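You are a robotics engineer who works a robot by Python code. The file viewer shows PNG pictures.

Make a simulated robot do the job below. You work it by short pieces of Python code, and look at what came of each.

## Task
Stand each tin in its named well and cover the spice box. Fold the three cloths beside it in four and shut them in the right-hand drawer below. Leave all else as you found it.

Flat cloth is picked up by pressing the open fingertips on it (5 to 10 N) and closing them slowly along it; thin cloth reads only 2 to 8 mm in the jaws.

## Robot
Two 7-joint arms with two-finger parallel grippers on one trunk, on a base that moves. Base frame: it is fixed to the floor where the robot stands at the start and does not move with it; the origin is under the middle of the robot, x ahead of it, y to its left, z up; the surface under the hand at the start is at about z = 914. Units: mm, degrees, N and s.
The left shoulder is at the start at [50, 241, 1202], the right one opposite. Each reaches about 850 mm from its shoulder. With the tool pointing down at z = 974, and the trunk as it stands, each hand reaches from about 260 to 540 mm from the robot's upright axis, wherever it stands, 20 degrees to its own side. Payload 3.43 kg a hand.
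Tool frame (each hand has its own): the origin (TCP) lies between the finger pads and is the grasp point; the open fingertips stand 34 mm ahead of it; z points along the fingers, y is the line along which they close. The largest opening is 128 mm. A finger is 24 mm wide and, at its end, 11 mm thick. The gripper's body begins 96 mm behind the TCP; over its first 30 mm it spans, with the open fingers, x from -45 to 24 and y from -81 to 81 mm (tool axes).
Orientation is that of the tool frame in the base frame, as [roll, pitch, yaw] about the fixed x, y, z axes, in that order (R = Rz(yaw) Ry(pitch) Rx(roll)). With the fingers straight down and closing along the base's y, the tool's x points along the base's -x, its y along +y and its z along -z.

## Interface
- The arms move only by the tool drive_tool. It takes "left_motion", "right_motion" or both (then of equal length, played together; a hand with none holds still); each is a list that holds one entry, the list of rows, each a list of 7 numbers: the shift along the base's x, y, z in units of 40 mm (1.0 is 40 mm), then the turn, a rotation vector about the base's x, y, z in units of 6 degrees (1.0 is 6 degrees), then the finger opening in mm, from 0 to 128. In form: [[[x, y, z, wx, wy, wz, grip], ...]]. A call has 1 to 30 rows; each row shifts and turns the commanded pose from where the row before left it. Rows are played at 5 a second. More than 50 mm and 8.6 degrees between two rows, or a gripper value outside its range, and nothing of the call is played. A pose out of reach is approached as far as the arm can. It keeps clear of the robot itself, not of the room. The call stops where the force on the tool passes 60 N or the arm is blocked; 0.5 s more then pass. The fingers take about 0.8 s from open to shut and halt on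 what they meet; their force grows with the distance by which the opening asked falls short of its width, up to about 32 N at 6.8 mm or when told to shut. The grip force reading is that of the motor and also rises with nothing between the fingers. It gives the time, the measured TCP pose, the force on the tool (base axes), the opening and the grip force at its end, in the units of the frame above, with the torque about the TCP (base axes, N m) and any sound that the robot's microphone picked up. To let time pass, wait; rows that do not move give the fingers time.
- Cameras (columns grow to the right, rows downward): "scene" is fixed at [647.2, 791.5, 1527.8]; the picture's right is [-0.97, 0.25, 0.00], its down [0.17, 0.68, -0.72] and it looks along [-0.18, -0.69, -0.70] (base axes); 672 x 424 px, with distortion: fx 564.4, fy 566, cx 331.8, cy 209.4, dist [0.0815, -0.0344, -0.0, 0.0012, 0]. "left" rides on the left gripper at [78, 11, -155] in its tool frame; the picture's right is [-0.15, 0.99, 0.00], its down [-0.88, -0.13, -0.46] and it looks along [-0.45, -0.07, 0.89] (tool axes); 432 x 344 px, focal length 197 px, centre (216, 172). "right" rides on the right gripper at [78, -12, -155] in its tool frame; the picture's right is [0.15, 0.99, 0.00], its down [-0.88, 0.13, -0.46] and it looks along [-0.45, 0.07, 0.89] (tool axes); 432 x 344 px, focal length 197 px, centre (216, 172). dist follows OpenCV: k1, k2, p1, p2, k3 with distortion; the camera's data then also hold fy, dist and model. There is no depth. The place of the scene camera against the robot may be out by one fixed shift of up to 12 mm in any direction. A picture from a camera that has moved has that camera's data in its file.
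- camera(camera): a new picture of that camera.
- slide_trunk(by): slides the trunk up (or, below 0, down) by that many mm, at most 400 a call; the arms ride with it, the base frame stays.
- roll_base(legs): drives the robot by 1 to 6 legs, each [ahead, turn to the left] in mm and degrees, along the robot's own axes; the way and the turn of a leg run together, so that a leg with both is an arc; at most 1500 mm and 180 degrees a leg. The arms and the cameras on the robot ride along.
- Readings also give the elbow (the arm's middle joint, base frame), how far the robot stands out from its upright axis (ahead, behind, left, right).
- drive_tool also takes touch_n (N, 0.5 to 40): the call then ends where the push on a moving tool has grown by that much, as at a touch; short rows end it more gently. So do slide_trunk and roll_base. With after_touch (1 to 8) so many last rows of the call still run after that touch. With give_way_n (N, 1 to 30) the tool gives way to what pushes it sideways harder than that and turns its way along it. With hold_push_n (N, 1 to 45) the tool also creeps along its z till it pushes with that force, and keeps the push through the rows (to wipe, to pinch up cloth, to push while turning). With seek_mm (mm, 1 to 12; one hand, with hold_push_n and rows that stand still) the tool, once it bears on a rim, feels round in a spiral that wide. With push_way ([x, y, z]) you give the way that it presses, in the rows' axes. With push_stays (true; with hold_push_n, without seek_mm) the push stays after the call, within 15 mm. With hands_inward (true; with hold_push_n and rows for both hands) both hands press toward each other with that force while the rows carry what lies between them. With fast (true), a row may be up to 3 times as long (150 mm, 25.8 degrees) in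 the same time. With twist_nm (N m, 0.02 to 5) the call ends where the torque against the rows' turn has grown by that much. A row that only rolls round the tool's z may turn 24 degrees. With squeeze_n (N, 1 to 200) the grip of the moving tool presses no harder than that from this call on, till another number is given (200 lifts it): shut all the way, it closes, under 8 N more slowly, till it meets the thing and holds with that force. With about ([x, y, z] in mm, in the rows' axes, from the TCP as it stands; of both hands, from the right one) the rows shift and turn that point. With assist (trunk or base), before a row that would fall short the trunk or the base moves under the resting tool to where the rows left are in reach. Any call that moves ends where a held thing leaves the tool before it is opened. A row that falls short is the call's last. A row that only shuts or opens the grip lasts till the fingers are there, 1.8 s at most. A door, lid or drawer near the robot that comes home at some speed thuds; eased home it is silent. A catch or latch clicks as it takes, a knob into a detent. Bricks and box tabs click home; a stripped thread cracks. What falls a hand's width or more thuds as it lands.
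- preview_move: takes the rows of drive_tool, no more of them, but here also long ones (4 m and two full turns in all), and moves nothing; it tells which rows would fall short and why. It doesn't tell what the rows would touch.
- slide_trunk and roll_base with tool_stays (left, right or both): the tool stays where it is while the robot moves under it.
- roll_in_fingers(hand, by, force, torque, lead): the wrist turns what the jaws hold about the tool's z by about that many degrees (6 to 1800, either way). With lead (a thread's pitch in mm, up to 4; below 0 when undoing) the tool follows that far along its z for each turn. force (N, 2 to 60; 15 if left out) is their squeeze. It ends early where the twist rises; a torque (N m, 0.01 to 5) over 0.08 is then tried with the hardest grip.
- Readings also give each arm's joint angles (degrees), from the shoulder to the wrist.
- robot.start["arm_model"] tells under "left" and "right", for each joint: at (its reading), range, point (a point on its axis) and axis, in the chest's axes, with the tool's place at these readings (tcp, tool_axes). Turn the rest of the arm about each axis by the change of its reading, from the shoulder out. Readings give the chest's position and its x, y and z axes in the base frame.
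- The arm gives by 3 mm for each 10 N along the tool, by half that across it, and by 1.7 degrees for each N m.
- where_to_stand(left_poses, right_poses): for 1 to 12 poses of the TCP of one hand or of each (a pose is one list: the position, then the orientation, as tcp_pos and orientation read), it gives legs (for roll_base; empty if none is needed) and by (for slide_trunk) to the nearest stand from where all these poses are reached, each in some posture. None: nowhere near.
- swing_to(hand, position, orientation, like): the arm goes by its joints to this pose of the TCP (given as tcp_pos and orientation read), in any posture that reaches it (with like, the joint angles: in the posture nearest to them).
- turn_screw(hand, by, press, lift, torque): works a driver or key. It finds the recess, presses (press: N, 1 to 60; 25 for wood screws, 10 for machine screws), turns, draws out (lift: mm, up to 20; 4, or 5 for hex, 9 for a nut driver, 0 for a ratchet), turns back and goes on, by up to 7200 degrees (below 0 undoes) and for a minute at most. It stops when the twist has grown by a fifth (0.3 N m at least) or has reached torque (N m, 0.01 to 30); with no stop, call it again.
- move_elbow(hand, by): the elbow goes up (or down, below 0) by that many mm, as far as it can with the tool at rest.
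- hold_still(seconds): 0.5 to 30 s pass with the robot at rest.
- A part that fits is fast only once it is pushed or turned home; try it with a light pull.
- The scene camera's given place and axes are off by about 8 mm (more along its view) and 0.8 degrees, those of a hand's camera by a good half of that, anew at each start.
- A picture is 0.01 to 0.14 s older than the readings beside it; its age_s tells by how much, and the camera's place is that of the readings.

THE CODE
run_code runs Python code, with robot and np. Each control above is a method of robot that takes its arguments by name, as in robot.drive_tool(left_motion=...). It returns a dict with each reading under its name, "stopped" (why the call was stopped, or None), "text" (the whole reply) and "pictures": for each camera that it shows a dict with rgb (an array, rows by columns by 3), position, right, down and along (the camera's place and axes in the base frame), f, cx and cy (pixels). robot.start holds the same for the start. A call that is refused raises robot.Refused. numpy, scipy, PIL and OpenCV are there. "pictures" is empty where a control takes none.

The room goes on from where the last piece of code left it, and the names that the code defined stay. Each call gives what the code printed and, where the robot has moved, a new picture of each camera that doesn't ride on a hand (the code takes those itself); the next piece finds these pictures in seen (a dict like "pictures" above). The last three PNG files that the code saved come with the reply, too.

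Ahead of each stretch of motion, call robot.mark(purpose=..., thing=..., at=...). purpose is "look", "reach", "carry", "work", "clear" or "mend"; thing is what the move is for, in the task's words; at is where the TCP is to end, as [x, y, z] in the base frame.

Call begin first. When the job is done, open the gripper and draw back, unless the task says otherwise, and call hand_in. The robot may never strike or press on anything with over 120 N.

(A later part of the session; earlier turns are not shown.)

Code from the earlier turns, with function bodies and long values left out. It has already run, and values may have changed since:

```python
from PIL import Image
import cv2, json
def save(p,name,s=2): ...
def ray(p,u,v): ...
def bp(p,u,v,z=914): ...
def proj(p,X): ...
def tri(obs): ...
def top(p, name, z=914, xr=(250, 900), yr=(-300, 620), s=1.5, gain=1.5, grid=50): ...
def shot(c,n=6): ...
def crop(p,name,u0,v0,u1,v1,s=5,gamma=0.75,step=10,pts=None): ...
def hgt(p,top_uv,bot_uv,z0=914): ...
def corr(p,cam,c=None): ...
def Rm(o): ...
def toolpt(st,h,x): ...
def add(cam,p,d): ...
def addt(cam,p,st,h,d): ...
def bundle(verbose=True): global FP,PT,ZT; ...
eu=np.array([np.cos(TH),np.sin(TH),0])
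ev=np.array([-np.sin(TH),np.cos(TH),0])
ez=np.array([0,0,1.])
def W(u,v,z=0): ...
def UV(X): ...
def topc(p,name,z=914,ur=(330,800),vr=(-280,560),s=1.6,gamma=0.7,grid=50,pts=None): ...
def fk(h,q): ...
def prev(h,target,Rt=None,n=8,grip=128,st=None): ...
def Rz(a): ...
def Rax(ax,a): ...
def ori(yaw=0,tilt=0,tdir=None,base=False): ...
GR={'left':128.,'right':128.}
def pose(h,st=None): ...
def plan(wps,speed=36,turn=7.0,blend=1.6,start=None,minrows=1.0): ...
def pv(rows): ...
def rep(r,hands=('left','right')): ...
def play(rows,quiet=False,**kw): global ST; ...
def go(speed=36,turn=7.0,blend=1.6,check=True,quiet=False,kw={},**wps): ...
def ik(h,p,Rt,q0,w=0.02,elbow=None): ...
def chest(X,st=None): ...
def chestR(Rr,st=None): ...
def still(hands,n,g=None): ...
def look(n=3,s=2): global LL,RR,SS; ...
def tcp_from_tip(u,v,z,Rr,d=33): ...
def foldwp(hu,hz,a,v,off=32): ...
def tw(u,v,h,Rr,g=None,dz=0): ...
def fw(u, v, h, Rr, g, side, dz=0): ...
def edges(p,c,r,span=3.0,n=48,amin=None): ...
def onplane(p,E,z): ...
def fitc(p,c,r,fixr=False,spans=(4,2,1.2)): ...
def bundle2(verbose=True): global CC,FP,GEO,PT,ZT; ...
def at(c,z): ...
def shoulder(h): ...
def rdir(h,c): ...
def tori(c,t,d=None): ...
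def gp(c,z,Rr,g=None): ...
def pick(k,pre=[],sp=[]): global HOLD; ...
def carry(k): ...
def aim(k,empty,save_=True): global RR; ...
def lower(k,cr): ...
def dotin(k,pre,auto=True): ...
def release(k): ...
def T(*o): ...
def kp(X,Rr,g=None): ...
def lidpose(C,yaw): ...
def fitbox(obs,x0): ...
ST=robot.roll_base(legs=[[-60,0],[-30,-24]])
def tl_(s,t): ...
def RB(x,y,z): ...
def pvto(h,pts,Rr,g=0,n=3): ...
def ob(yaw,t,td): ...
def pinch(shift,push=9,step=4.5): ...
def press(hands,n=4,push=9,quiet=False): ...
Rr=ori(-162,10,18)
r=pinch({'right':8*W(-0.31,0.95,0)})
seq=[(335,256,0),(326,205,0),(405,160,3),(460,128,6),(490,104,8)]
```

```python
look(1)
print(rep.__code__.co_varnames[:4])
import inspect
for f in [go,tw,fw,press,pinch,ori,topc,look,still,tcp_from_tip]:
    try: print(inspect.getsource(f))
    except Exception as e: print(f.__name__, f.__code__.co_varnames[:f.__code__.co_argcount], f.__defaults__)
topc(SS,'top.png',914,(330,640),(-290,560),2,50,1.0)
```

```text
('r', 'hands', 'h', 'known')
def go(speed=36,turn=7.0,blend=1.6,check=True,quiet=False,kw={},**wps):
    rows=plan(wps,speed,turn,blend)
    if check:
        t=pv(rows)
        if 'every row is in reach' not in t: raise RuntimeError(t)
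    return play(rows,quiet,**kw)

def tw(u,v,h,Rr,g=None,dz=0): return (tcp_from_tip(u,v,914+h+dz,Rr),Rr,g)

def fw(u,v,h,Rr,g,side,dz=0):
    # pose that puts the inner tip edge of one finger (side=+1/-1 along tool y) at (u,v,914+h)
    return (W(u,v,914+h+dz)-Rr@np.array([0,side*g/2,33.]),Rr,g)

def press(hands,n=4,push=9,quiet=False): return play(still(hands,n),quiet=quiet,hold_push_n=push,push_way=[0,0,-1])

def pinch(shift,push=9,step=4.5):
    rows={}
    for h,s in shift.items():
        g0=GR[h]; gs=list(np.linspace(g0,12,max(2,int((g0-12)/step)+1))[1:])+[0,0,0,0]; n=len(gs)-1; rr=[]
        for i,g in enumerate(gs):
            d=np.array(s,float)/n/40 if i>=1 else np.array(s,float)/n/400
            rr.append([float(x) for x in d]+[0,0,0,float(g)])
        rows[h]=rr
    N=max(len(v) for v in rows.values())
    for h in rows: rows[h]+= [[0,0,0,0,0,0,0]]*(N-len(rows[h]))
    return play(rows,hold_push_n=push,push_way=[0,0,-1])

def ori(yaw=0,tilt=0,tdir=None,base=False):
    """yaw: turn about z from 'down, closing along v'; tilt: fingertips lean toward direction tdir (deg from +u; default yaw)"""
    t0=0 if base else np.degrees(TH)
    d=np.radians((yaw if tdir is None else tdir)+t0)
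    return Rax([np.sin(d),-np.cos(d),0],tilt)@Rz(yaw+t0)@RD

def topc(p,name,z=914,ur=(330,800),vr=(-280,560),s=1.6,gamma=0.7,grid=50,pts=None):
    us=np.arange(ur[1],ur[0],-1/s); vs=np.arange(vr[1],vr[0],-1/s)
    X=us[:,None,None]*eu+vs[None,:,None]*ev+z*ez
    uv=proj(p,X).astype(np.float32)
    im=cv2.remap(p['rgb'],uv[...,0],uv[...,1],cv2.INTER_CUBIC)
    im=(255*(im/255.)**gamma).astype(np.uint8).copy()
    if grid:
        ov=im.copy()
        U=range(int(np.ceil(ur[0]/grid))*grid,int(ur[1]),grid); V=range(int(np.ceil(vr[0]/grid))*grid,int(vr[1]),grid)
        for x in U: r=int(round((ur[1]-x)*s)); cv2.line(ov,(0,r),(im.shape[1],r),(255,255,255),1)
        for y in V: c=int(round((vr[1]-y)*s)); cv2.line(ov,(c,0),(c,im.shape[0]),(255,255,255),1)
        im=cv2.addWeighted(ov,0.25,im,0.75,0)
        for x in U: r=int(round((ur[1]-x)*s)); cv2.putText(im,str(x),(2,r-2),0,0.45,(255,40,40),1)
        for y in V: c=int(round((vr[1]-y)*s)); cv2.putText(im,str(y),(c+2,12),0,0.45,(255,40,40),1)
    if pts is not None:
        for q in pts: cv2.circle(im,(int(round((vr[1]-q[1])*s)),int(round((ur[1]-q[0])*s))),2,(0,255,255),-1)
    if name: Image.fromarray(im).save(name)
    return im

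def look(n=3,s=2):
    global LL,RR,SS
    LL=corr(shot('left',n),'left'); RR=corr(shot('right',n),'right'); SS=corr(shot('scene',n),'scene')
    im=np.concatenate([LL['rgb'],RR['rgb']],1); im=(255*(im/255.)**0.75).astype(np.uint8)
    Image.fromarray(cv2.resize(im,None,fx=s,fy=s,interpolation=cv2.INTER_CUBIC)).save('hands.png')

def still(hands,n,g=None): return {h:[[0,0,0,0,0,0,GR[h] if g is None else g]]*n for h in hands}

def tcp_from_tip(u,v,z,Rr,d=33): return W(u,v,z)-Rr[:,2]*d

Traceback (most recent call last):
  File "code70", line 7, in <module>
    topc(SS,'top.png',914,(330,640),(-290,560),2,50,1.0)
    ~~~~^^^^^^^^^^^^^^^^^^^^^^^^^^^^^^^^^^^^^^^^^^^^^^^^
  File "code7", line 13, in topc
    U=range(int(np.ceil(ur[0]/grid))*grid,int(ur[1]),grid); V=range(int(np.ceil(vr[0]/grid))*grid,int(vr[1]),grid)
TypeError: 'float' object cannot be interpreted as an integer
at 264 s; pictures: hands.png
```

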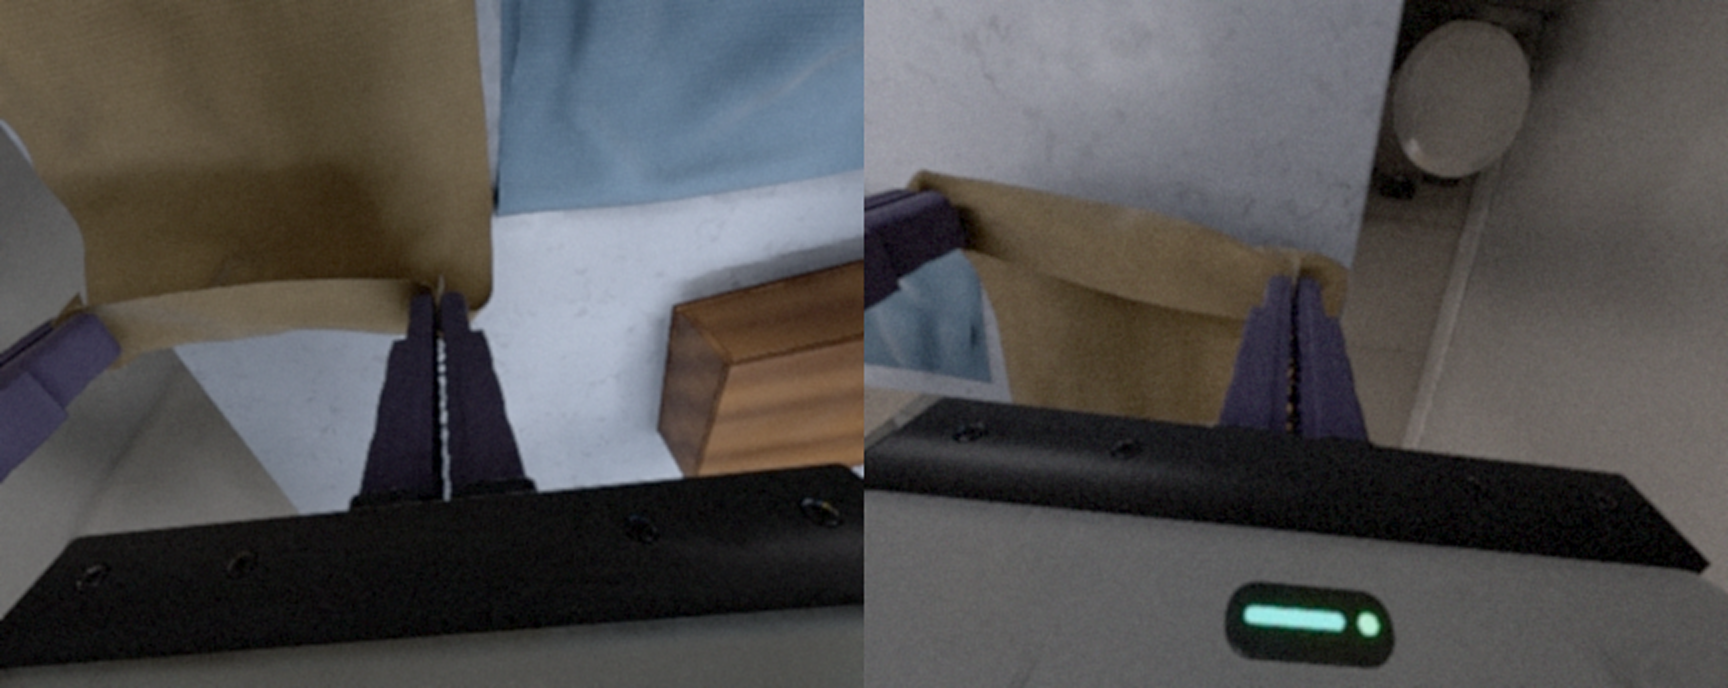

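```python
topc(SS,'top.png',z=914,ur=(330,640),vr=(-290,560),s=2,gamma=0.8,grid=50)
Image.fromarray(cv2.resize(SS['rgb'],None,fx=2.4,fy=2.4,interpolation=cv2.INTER_CUBIC)).save('scene.png')
topc(LL,'topL.png',z=914,ur=(330,600),vr=(-290,100),s=3,gamma=0.7,grid=50)
print(GR)
```

```text
{'left': 0.0, 'right': 0.0}
at 264 s; pictures: top.png, scene.png, topL.png
```

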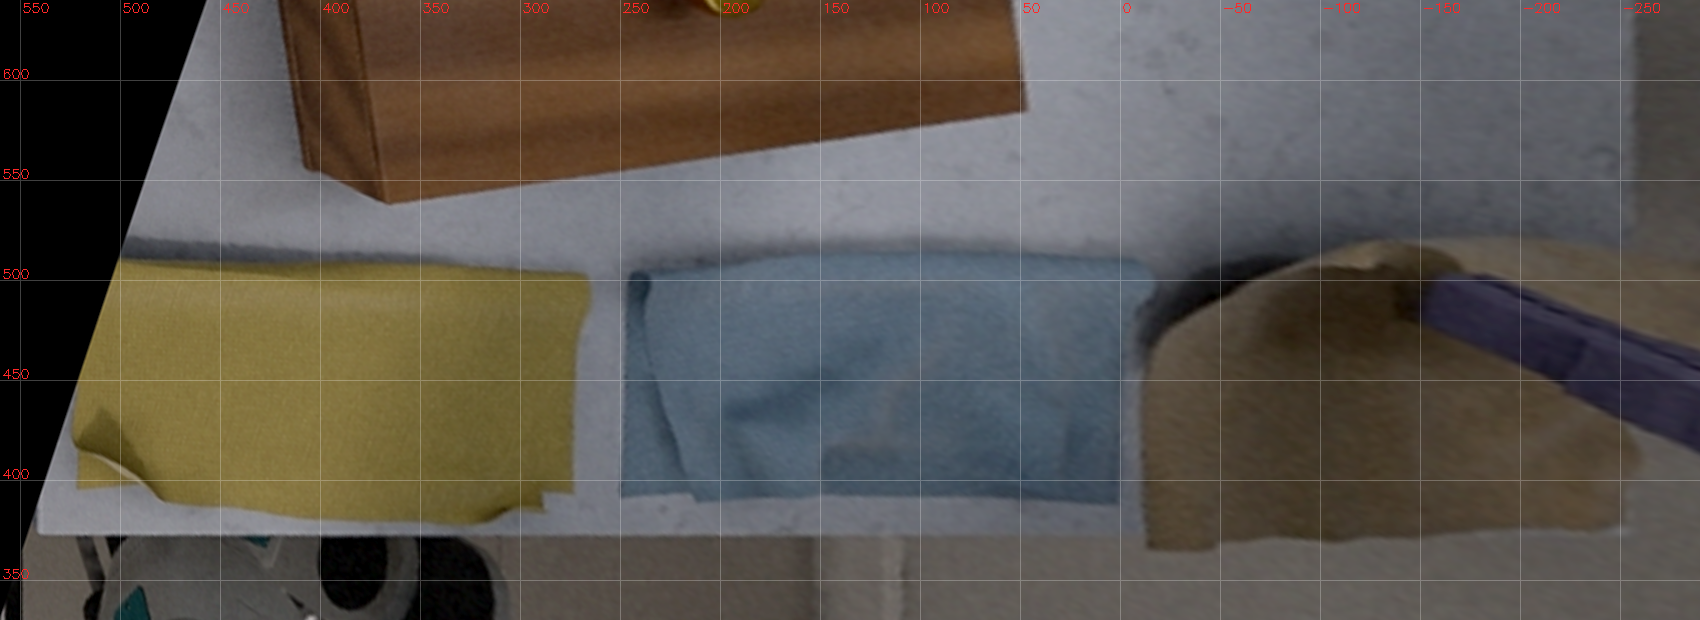

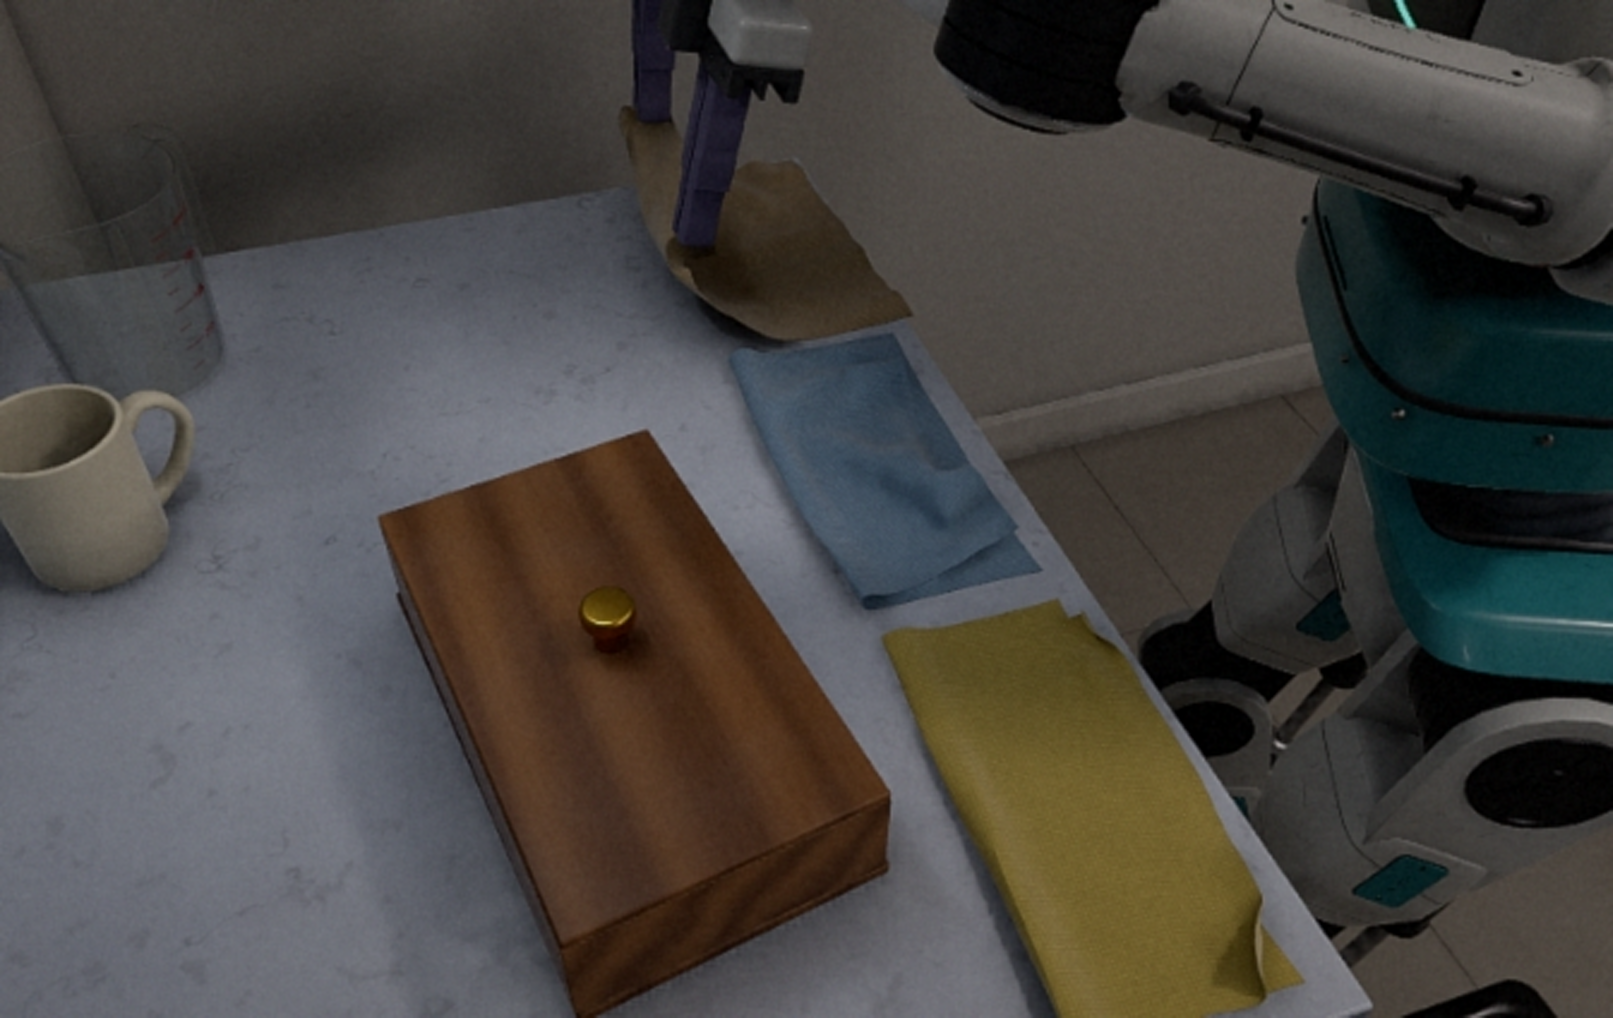

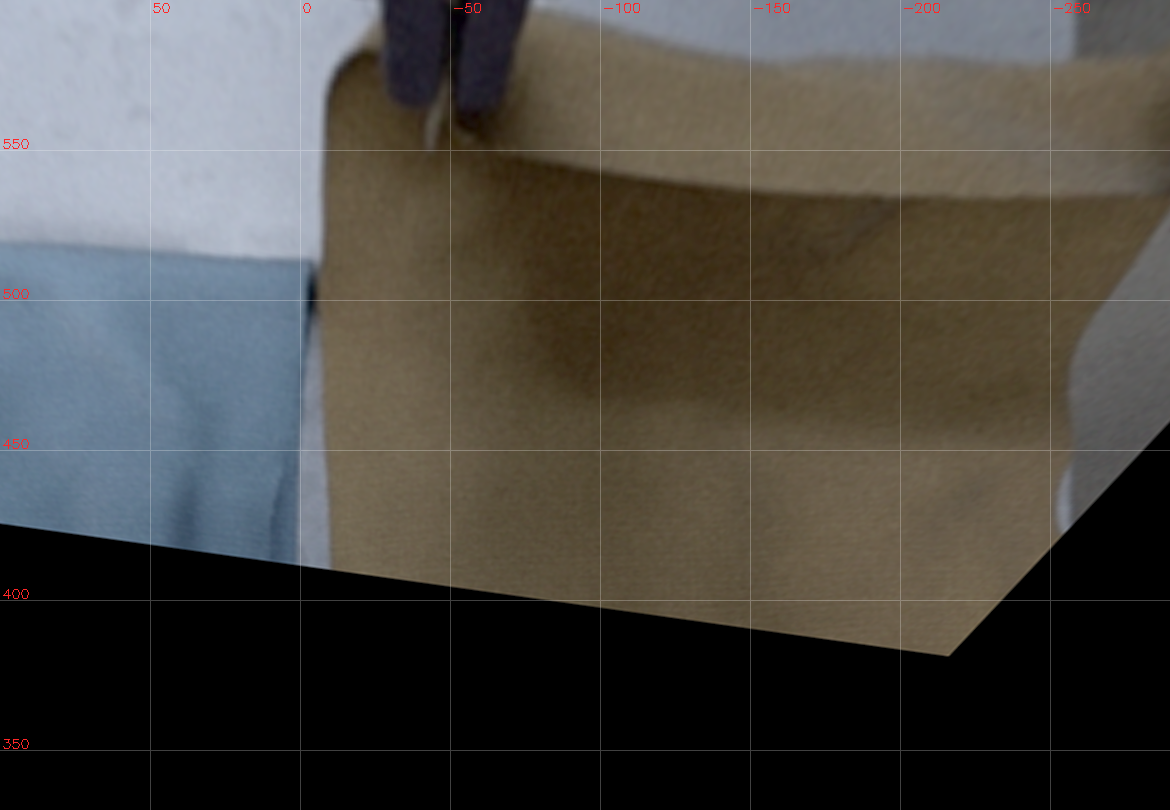

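```python
robot.mark(purpose='work',thing='tan cloth',at=[float(x) for x in W(440,-45,985)])
r=go(left=[tw(547,-44,80,ori(0,19)),tw(490,-44,70,ori(0,19)),tw(450,-44,44,ori(0,19))],
     right=[tw(520,-215,80,ori(-180,9,0)),tw(485,-215,70,ori(-180,10,0)),tw(450,-215,44,ori(-180,10,0))],speed=[10,20,18],blend=1.0)
look(2)
a=topc(SS,None,z=914,ur=(330,600),vr=(-290,100),s=3,gamma=0.7,grid=50)
b=topc(LL,None,z=914,ur=(330,600),vr=(-290,100),s=3,gamma=0.7,grid=50)
Image.fromarray(np.concatenate([a,b],0)).save('top.png')
crop(SS,'sc.png',230,0,430,170,6)
```

```text
t=265.8 stopped: None base [9.4, 208.7, -20.6] chest z 1199.7
  left uvz [439.  -44.6 989.4] ori [179.8, 19.3, -175.1] F [3.8, 1.1, 0.4] w 2.2 gf 5.7 q [104, -3, -104, 82, 88, -84, 110]
  right uvz [ 444.  -214.9  990. ] ori [-179.8, -10.1, 5.0] F [0.8, 0.2, 1.5] w 2.2 gf 7.2 q [106, 38, -110, 86, -80, 72, 20]
  >> ["left joints allow a turn about the tool's z of: [280.0, -60.0]", "right joints allow a turn about the tool's z of: [150.0, -190.0]", 'stops so far: 1']
at 266 s; pictures: scene, hands.png, top.png, sc.png
```

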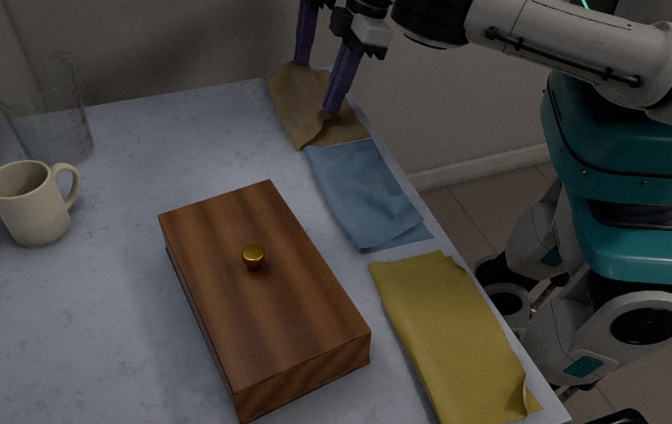

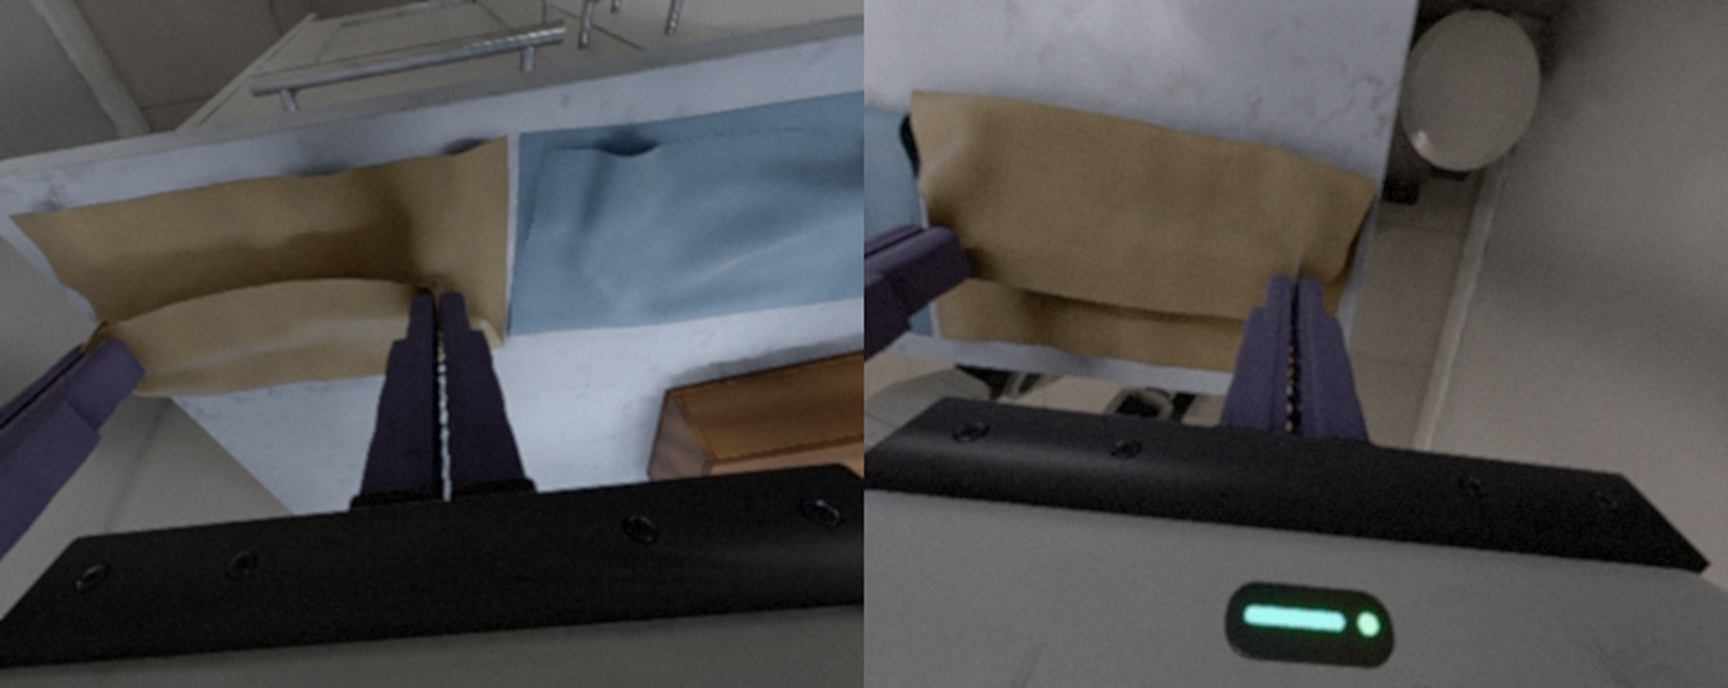

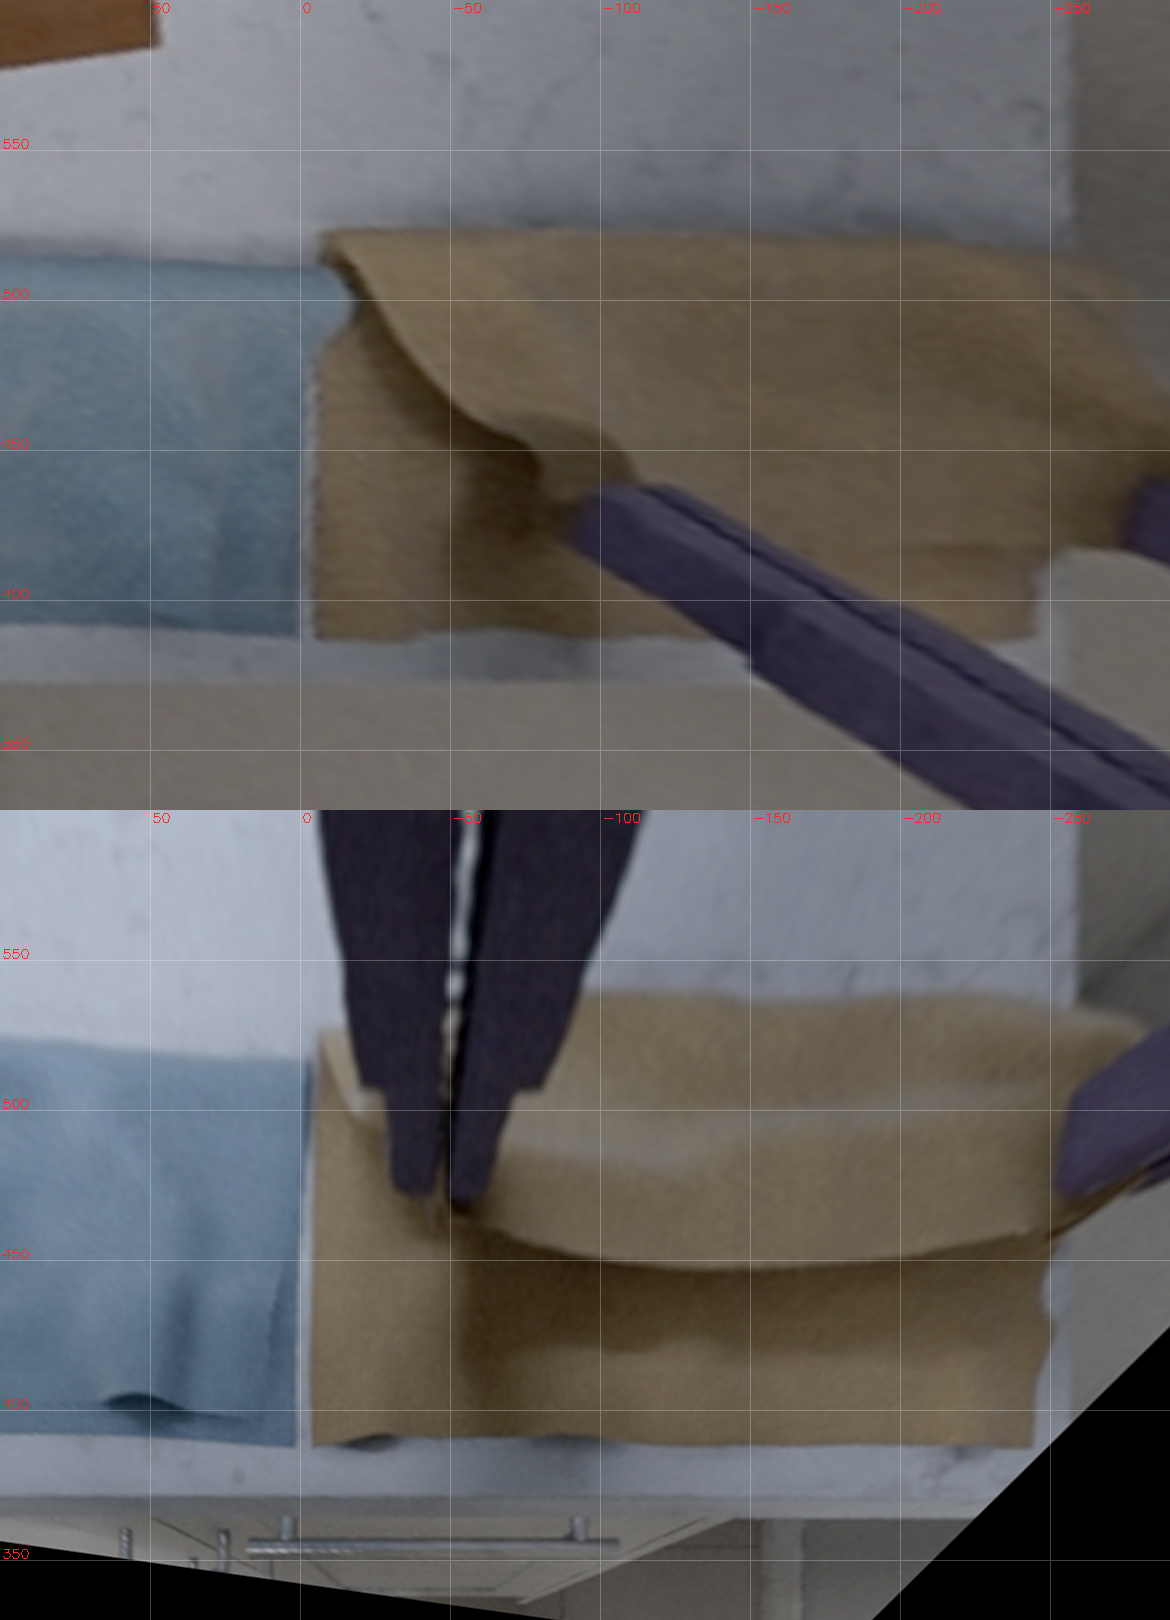

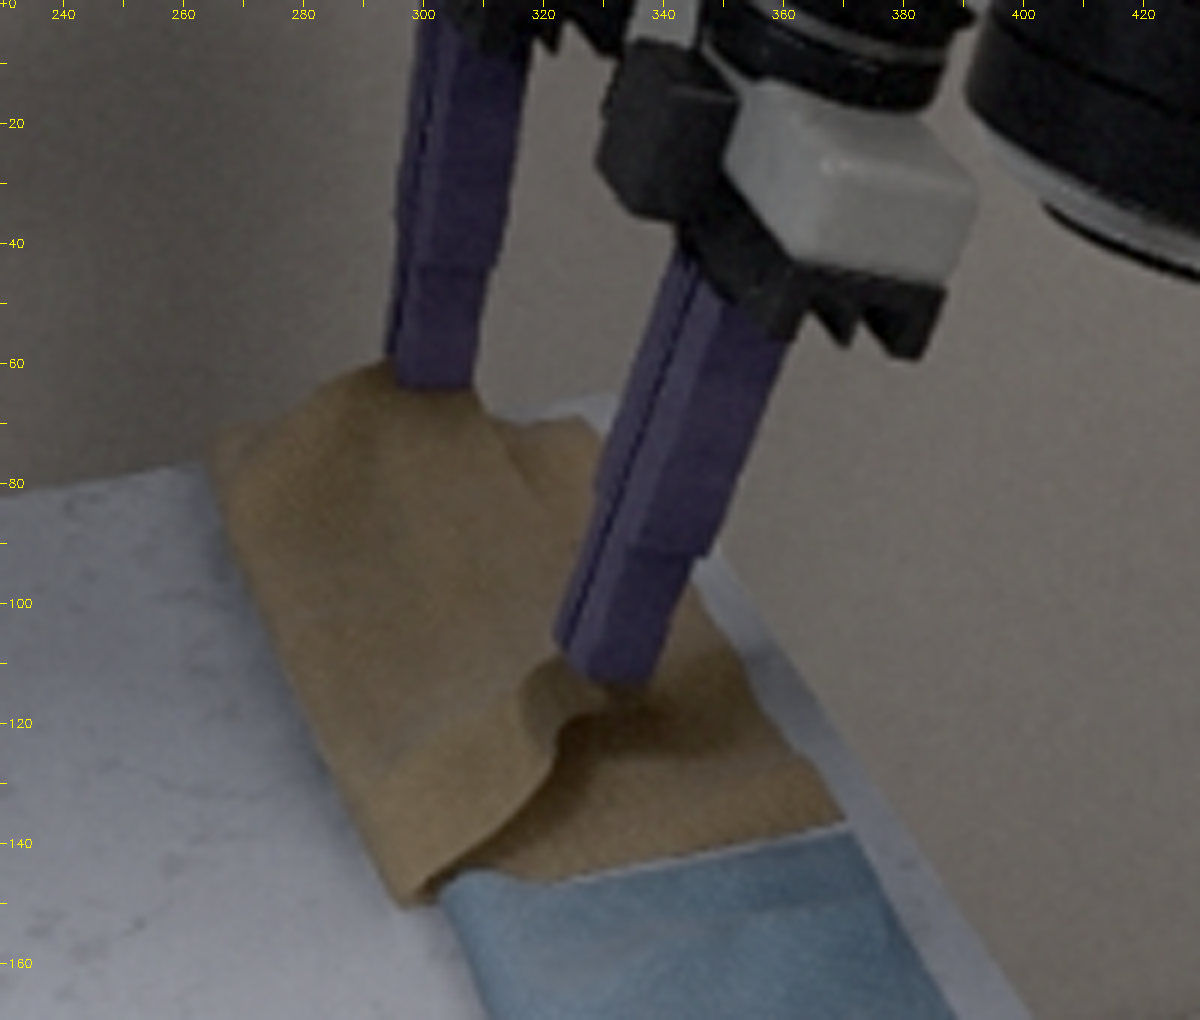

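```python
out=[]
for h in (28,34,40):
    a=topc(LL,None,z=914+h,ur=(400,480),vr=(-270,10),s=3,gamma=0.6,grid=20)
    b=topc(RR,None,z=914+h,ur=(400,480),vr=(-270,10),s=3,gamma=0.6,grid=20)
    out.append(np.concatenate([a,b],1))
Image.fromarray(np.concatenate(out,0)).save('top.png')
```

```text
at 266 s; pictures: top.png
```

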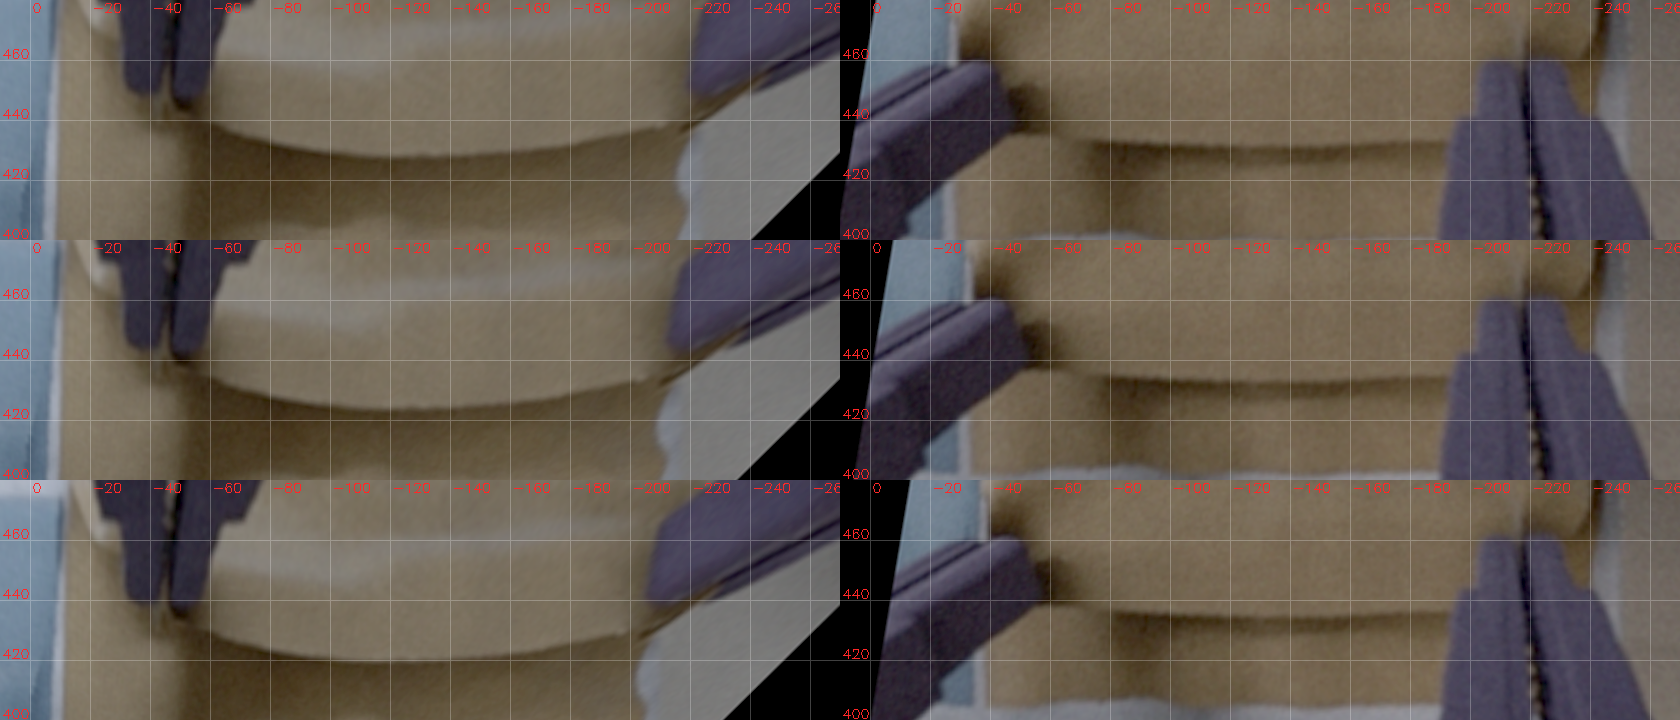

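```python
RL=ori(0,19); RRt=ori(-180,10,0)
robot.mark(purpose='work',thing='tan cloth',at=[float(x) for x in tw(414,-40,7,RL)[0]])
r=go(left=[tw(424,-41,22,RL),tw(414,-40,7.5,RL)],right=[tw(423,-214.5,21,RRt),tw(413,-214.5,6,RRt)],speed=[14,8],blend=1.0)
look(2)
a=topc(SS,None,z=916,ur=(350,560),vr=(-290,60),s=3,gamma=0.7,grid=50)
b=topc(LL,None,z=916,ur=(350,560),vr=(-290,60),s=3,gamma=0.7,grid=50)
Image.fromarray(np.concatenate([a,b],0)).save('top.png')
```

```text
t=267.4 stopped: None base [9.4, 208.7, -20.6] chest z 1198.3
  left uvz [403.4 -39.6 952.4] ori [-179.8, 18.7, -174.9] F [3.0, 2.1, 0.0] w 2.2 gf 6.0 q [102, -5, -106, 88, 86, -82, 118]
  right uvz [ 407.6 -214.4  952.3] ori [179.7, -9.9, 5.2] F [0.7, -0.1, 2.9] w 2.2 gf 7.2 q [105, 44, -113, 96, -85, 68, 25]
  >> ["left joints allow a turn about the tool's z of: [290.0, -50.0]", "right joints allow a turn about the tool's z of: [150.0, -190.0]", 'stops so far: 1']
at 267 s; pictures: scene, hands.png, top.png
```

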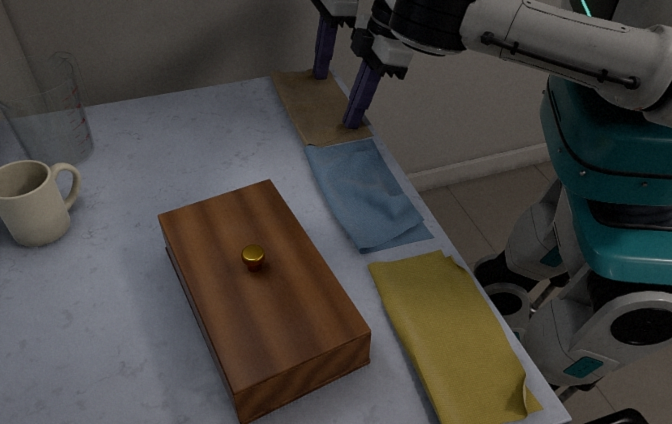

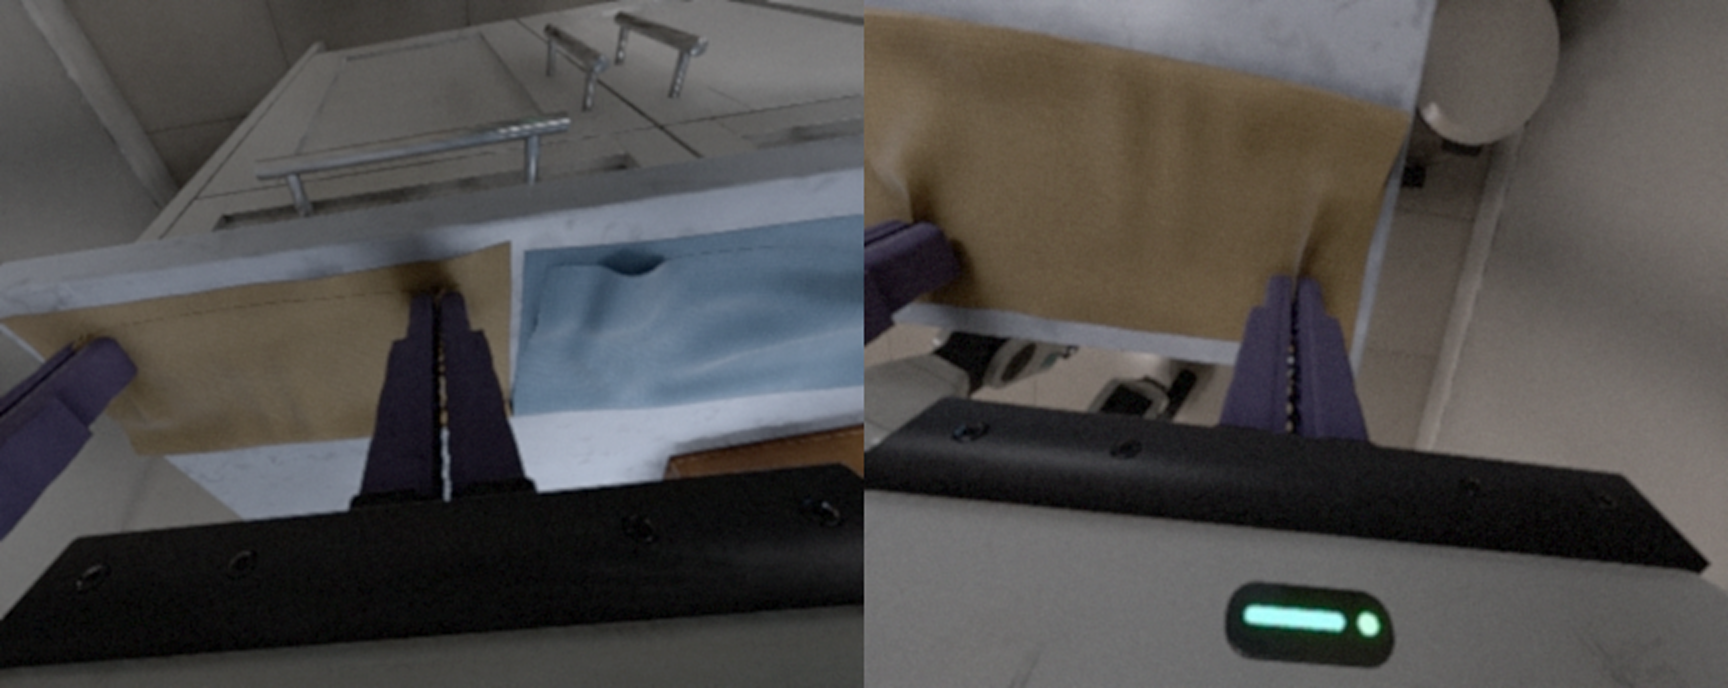

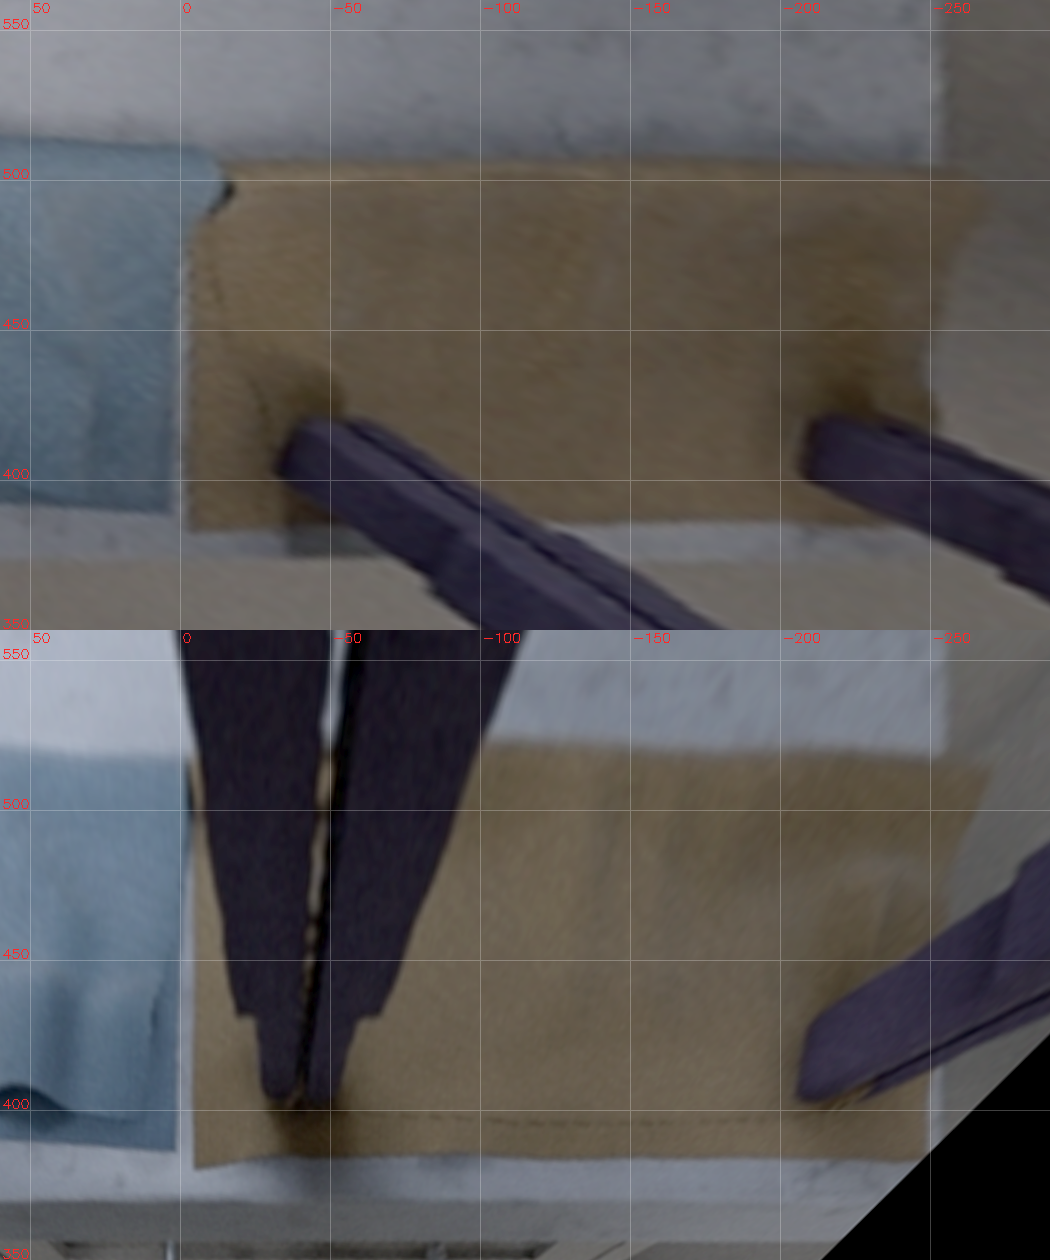

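```python
robot.mark(purpose='clear',thing='tan cloth',at=[float(x) for x in tw(408,-28,45,RL)[0]])
def row(du=0,dv=0,dz=0,g=0): 
    d=(du*eu+dv*ev+dz*ez)/40; return [float(x) for x in d]+[0,0,0,float(g)]
gs=[13,17,21,25,25,25]; sh=[2,3.5,2.5,2,1.5,0.3]; dz=[-1.2,0,0,0,0,0]
rows={'left':[row(0,s,z,g) for g,s,z in zip(gs,sh,dz)]+[row(0,0,6,26),row(-2,0,16,26),row(-3,0,18,26)],
      'right':[row(0,-s,z,g) for g,s,z in zip(gs,sh,dz)]+[row(0,0,6,26),row(-2,0,16,26),row(-3,0,18,26)]}
r=play(rows)
look(2)
a=topc(SS,None,z=916,ur=(350,560),vr=(-290,60),s=3,gamma=0.7,grid=50)
b=topc(LL,None,z=916,ur=(350,560),vr=(-290,60),s=3,gamma=0.7,grid=50)
Image.fromarray(np.concatenate([a,b],0)).save('top.png')
print({k:v for k,v in ST.items() if 'trunk' in k or 'stands' in k})
```

```text
t=269.7 stopped: None base [9.4, 208.7, -20.6] chest z 1198.3
  left uvz [398.3 -27.8 991.6] ori [-179.7, 18.7, -175.0] F [1.7, -1.0, -1.3] w 25.0 gf 0.0 q [106, -2, -102, 92, 89, -85, 118]
  right uvz [ 402.6 -226.2  991.7] ori [179.8, -9.9, 5.2] F [-1.4, 0.2, -0.4] w 25.2 gf 0.2 q [108, 46, -110, 96, -82, 73, 22]
  >> ["left joints allow a turn about the tool's z of: [290.0, -50.0]", "right joints allow a turn about the tool's z of: [150.0, -190.0]", 'stops so far: 1']
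{'trunk travel left (down, up)': [-370.0, 31.0], 'stands out': [580.0, 280.0, 290.0, 520.0]}
at 270 s; pictures: scene, hands.png, top.png
```

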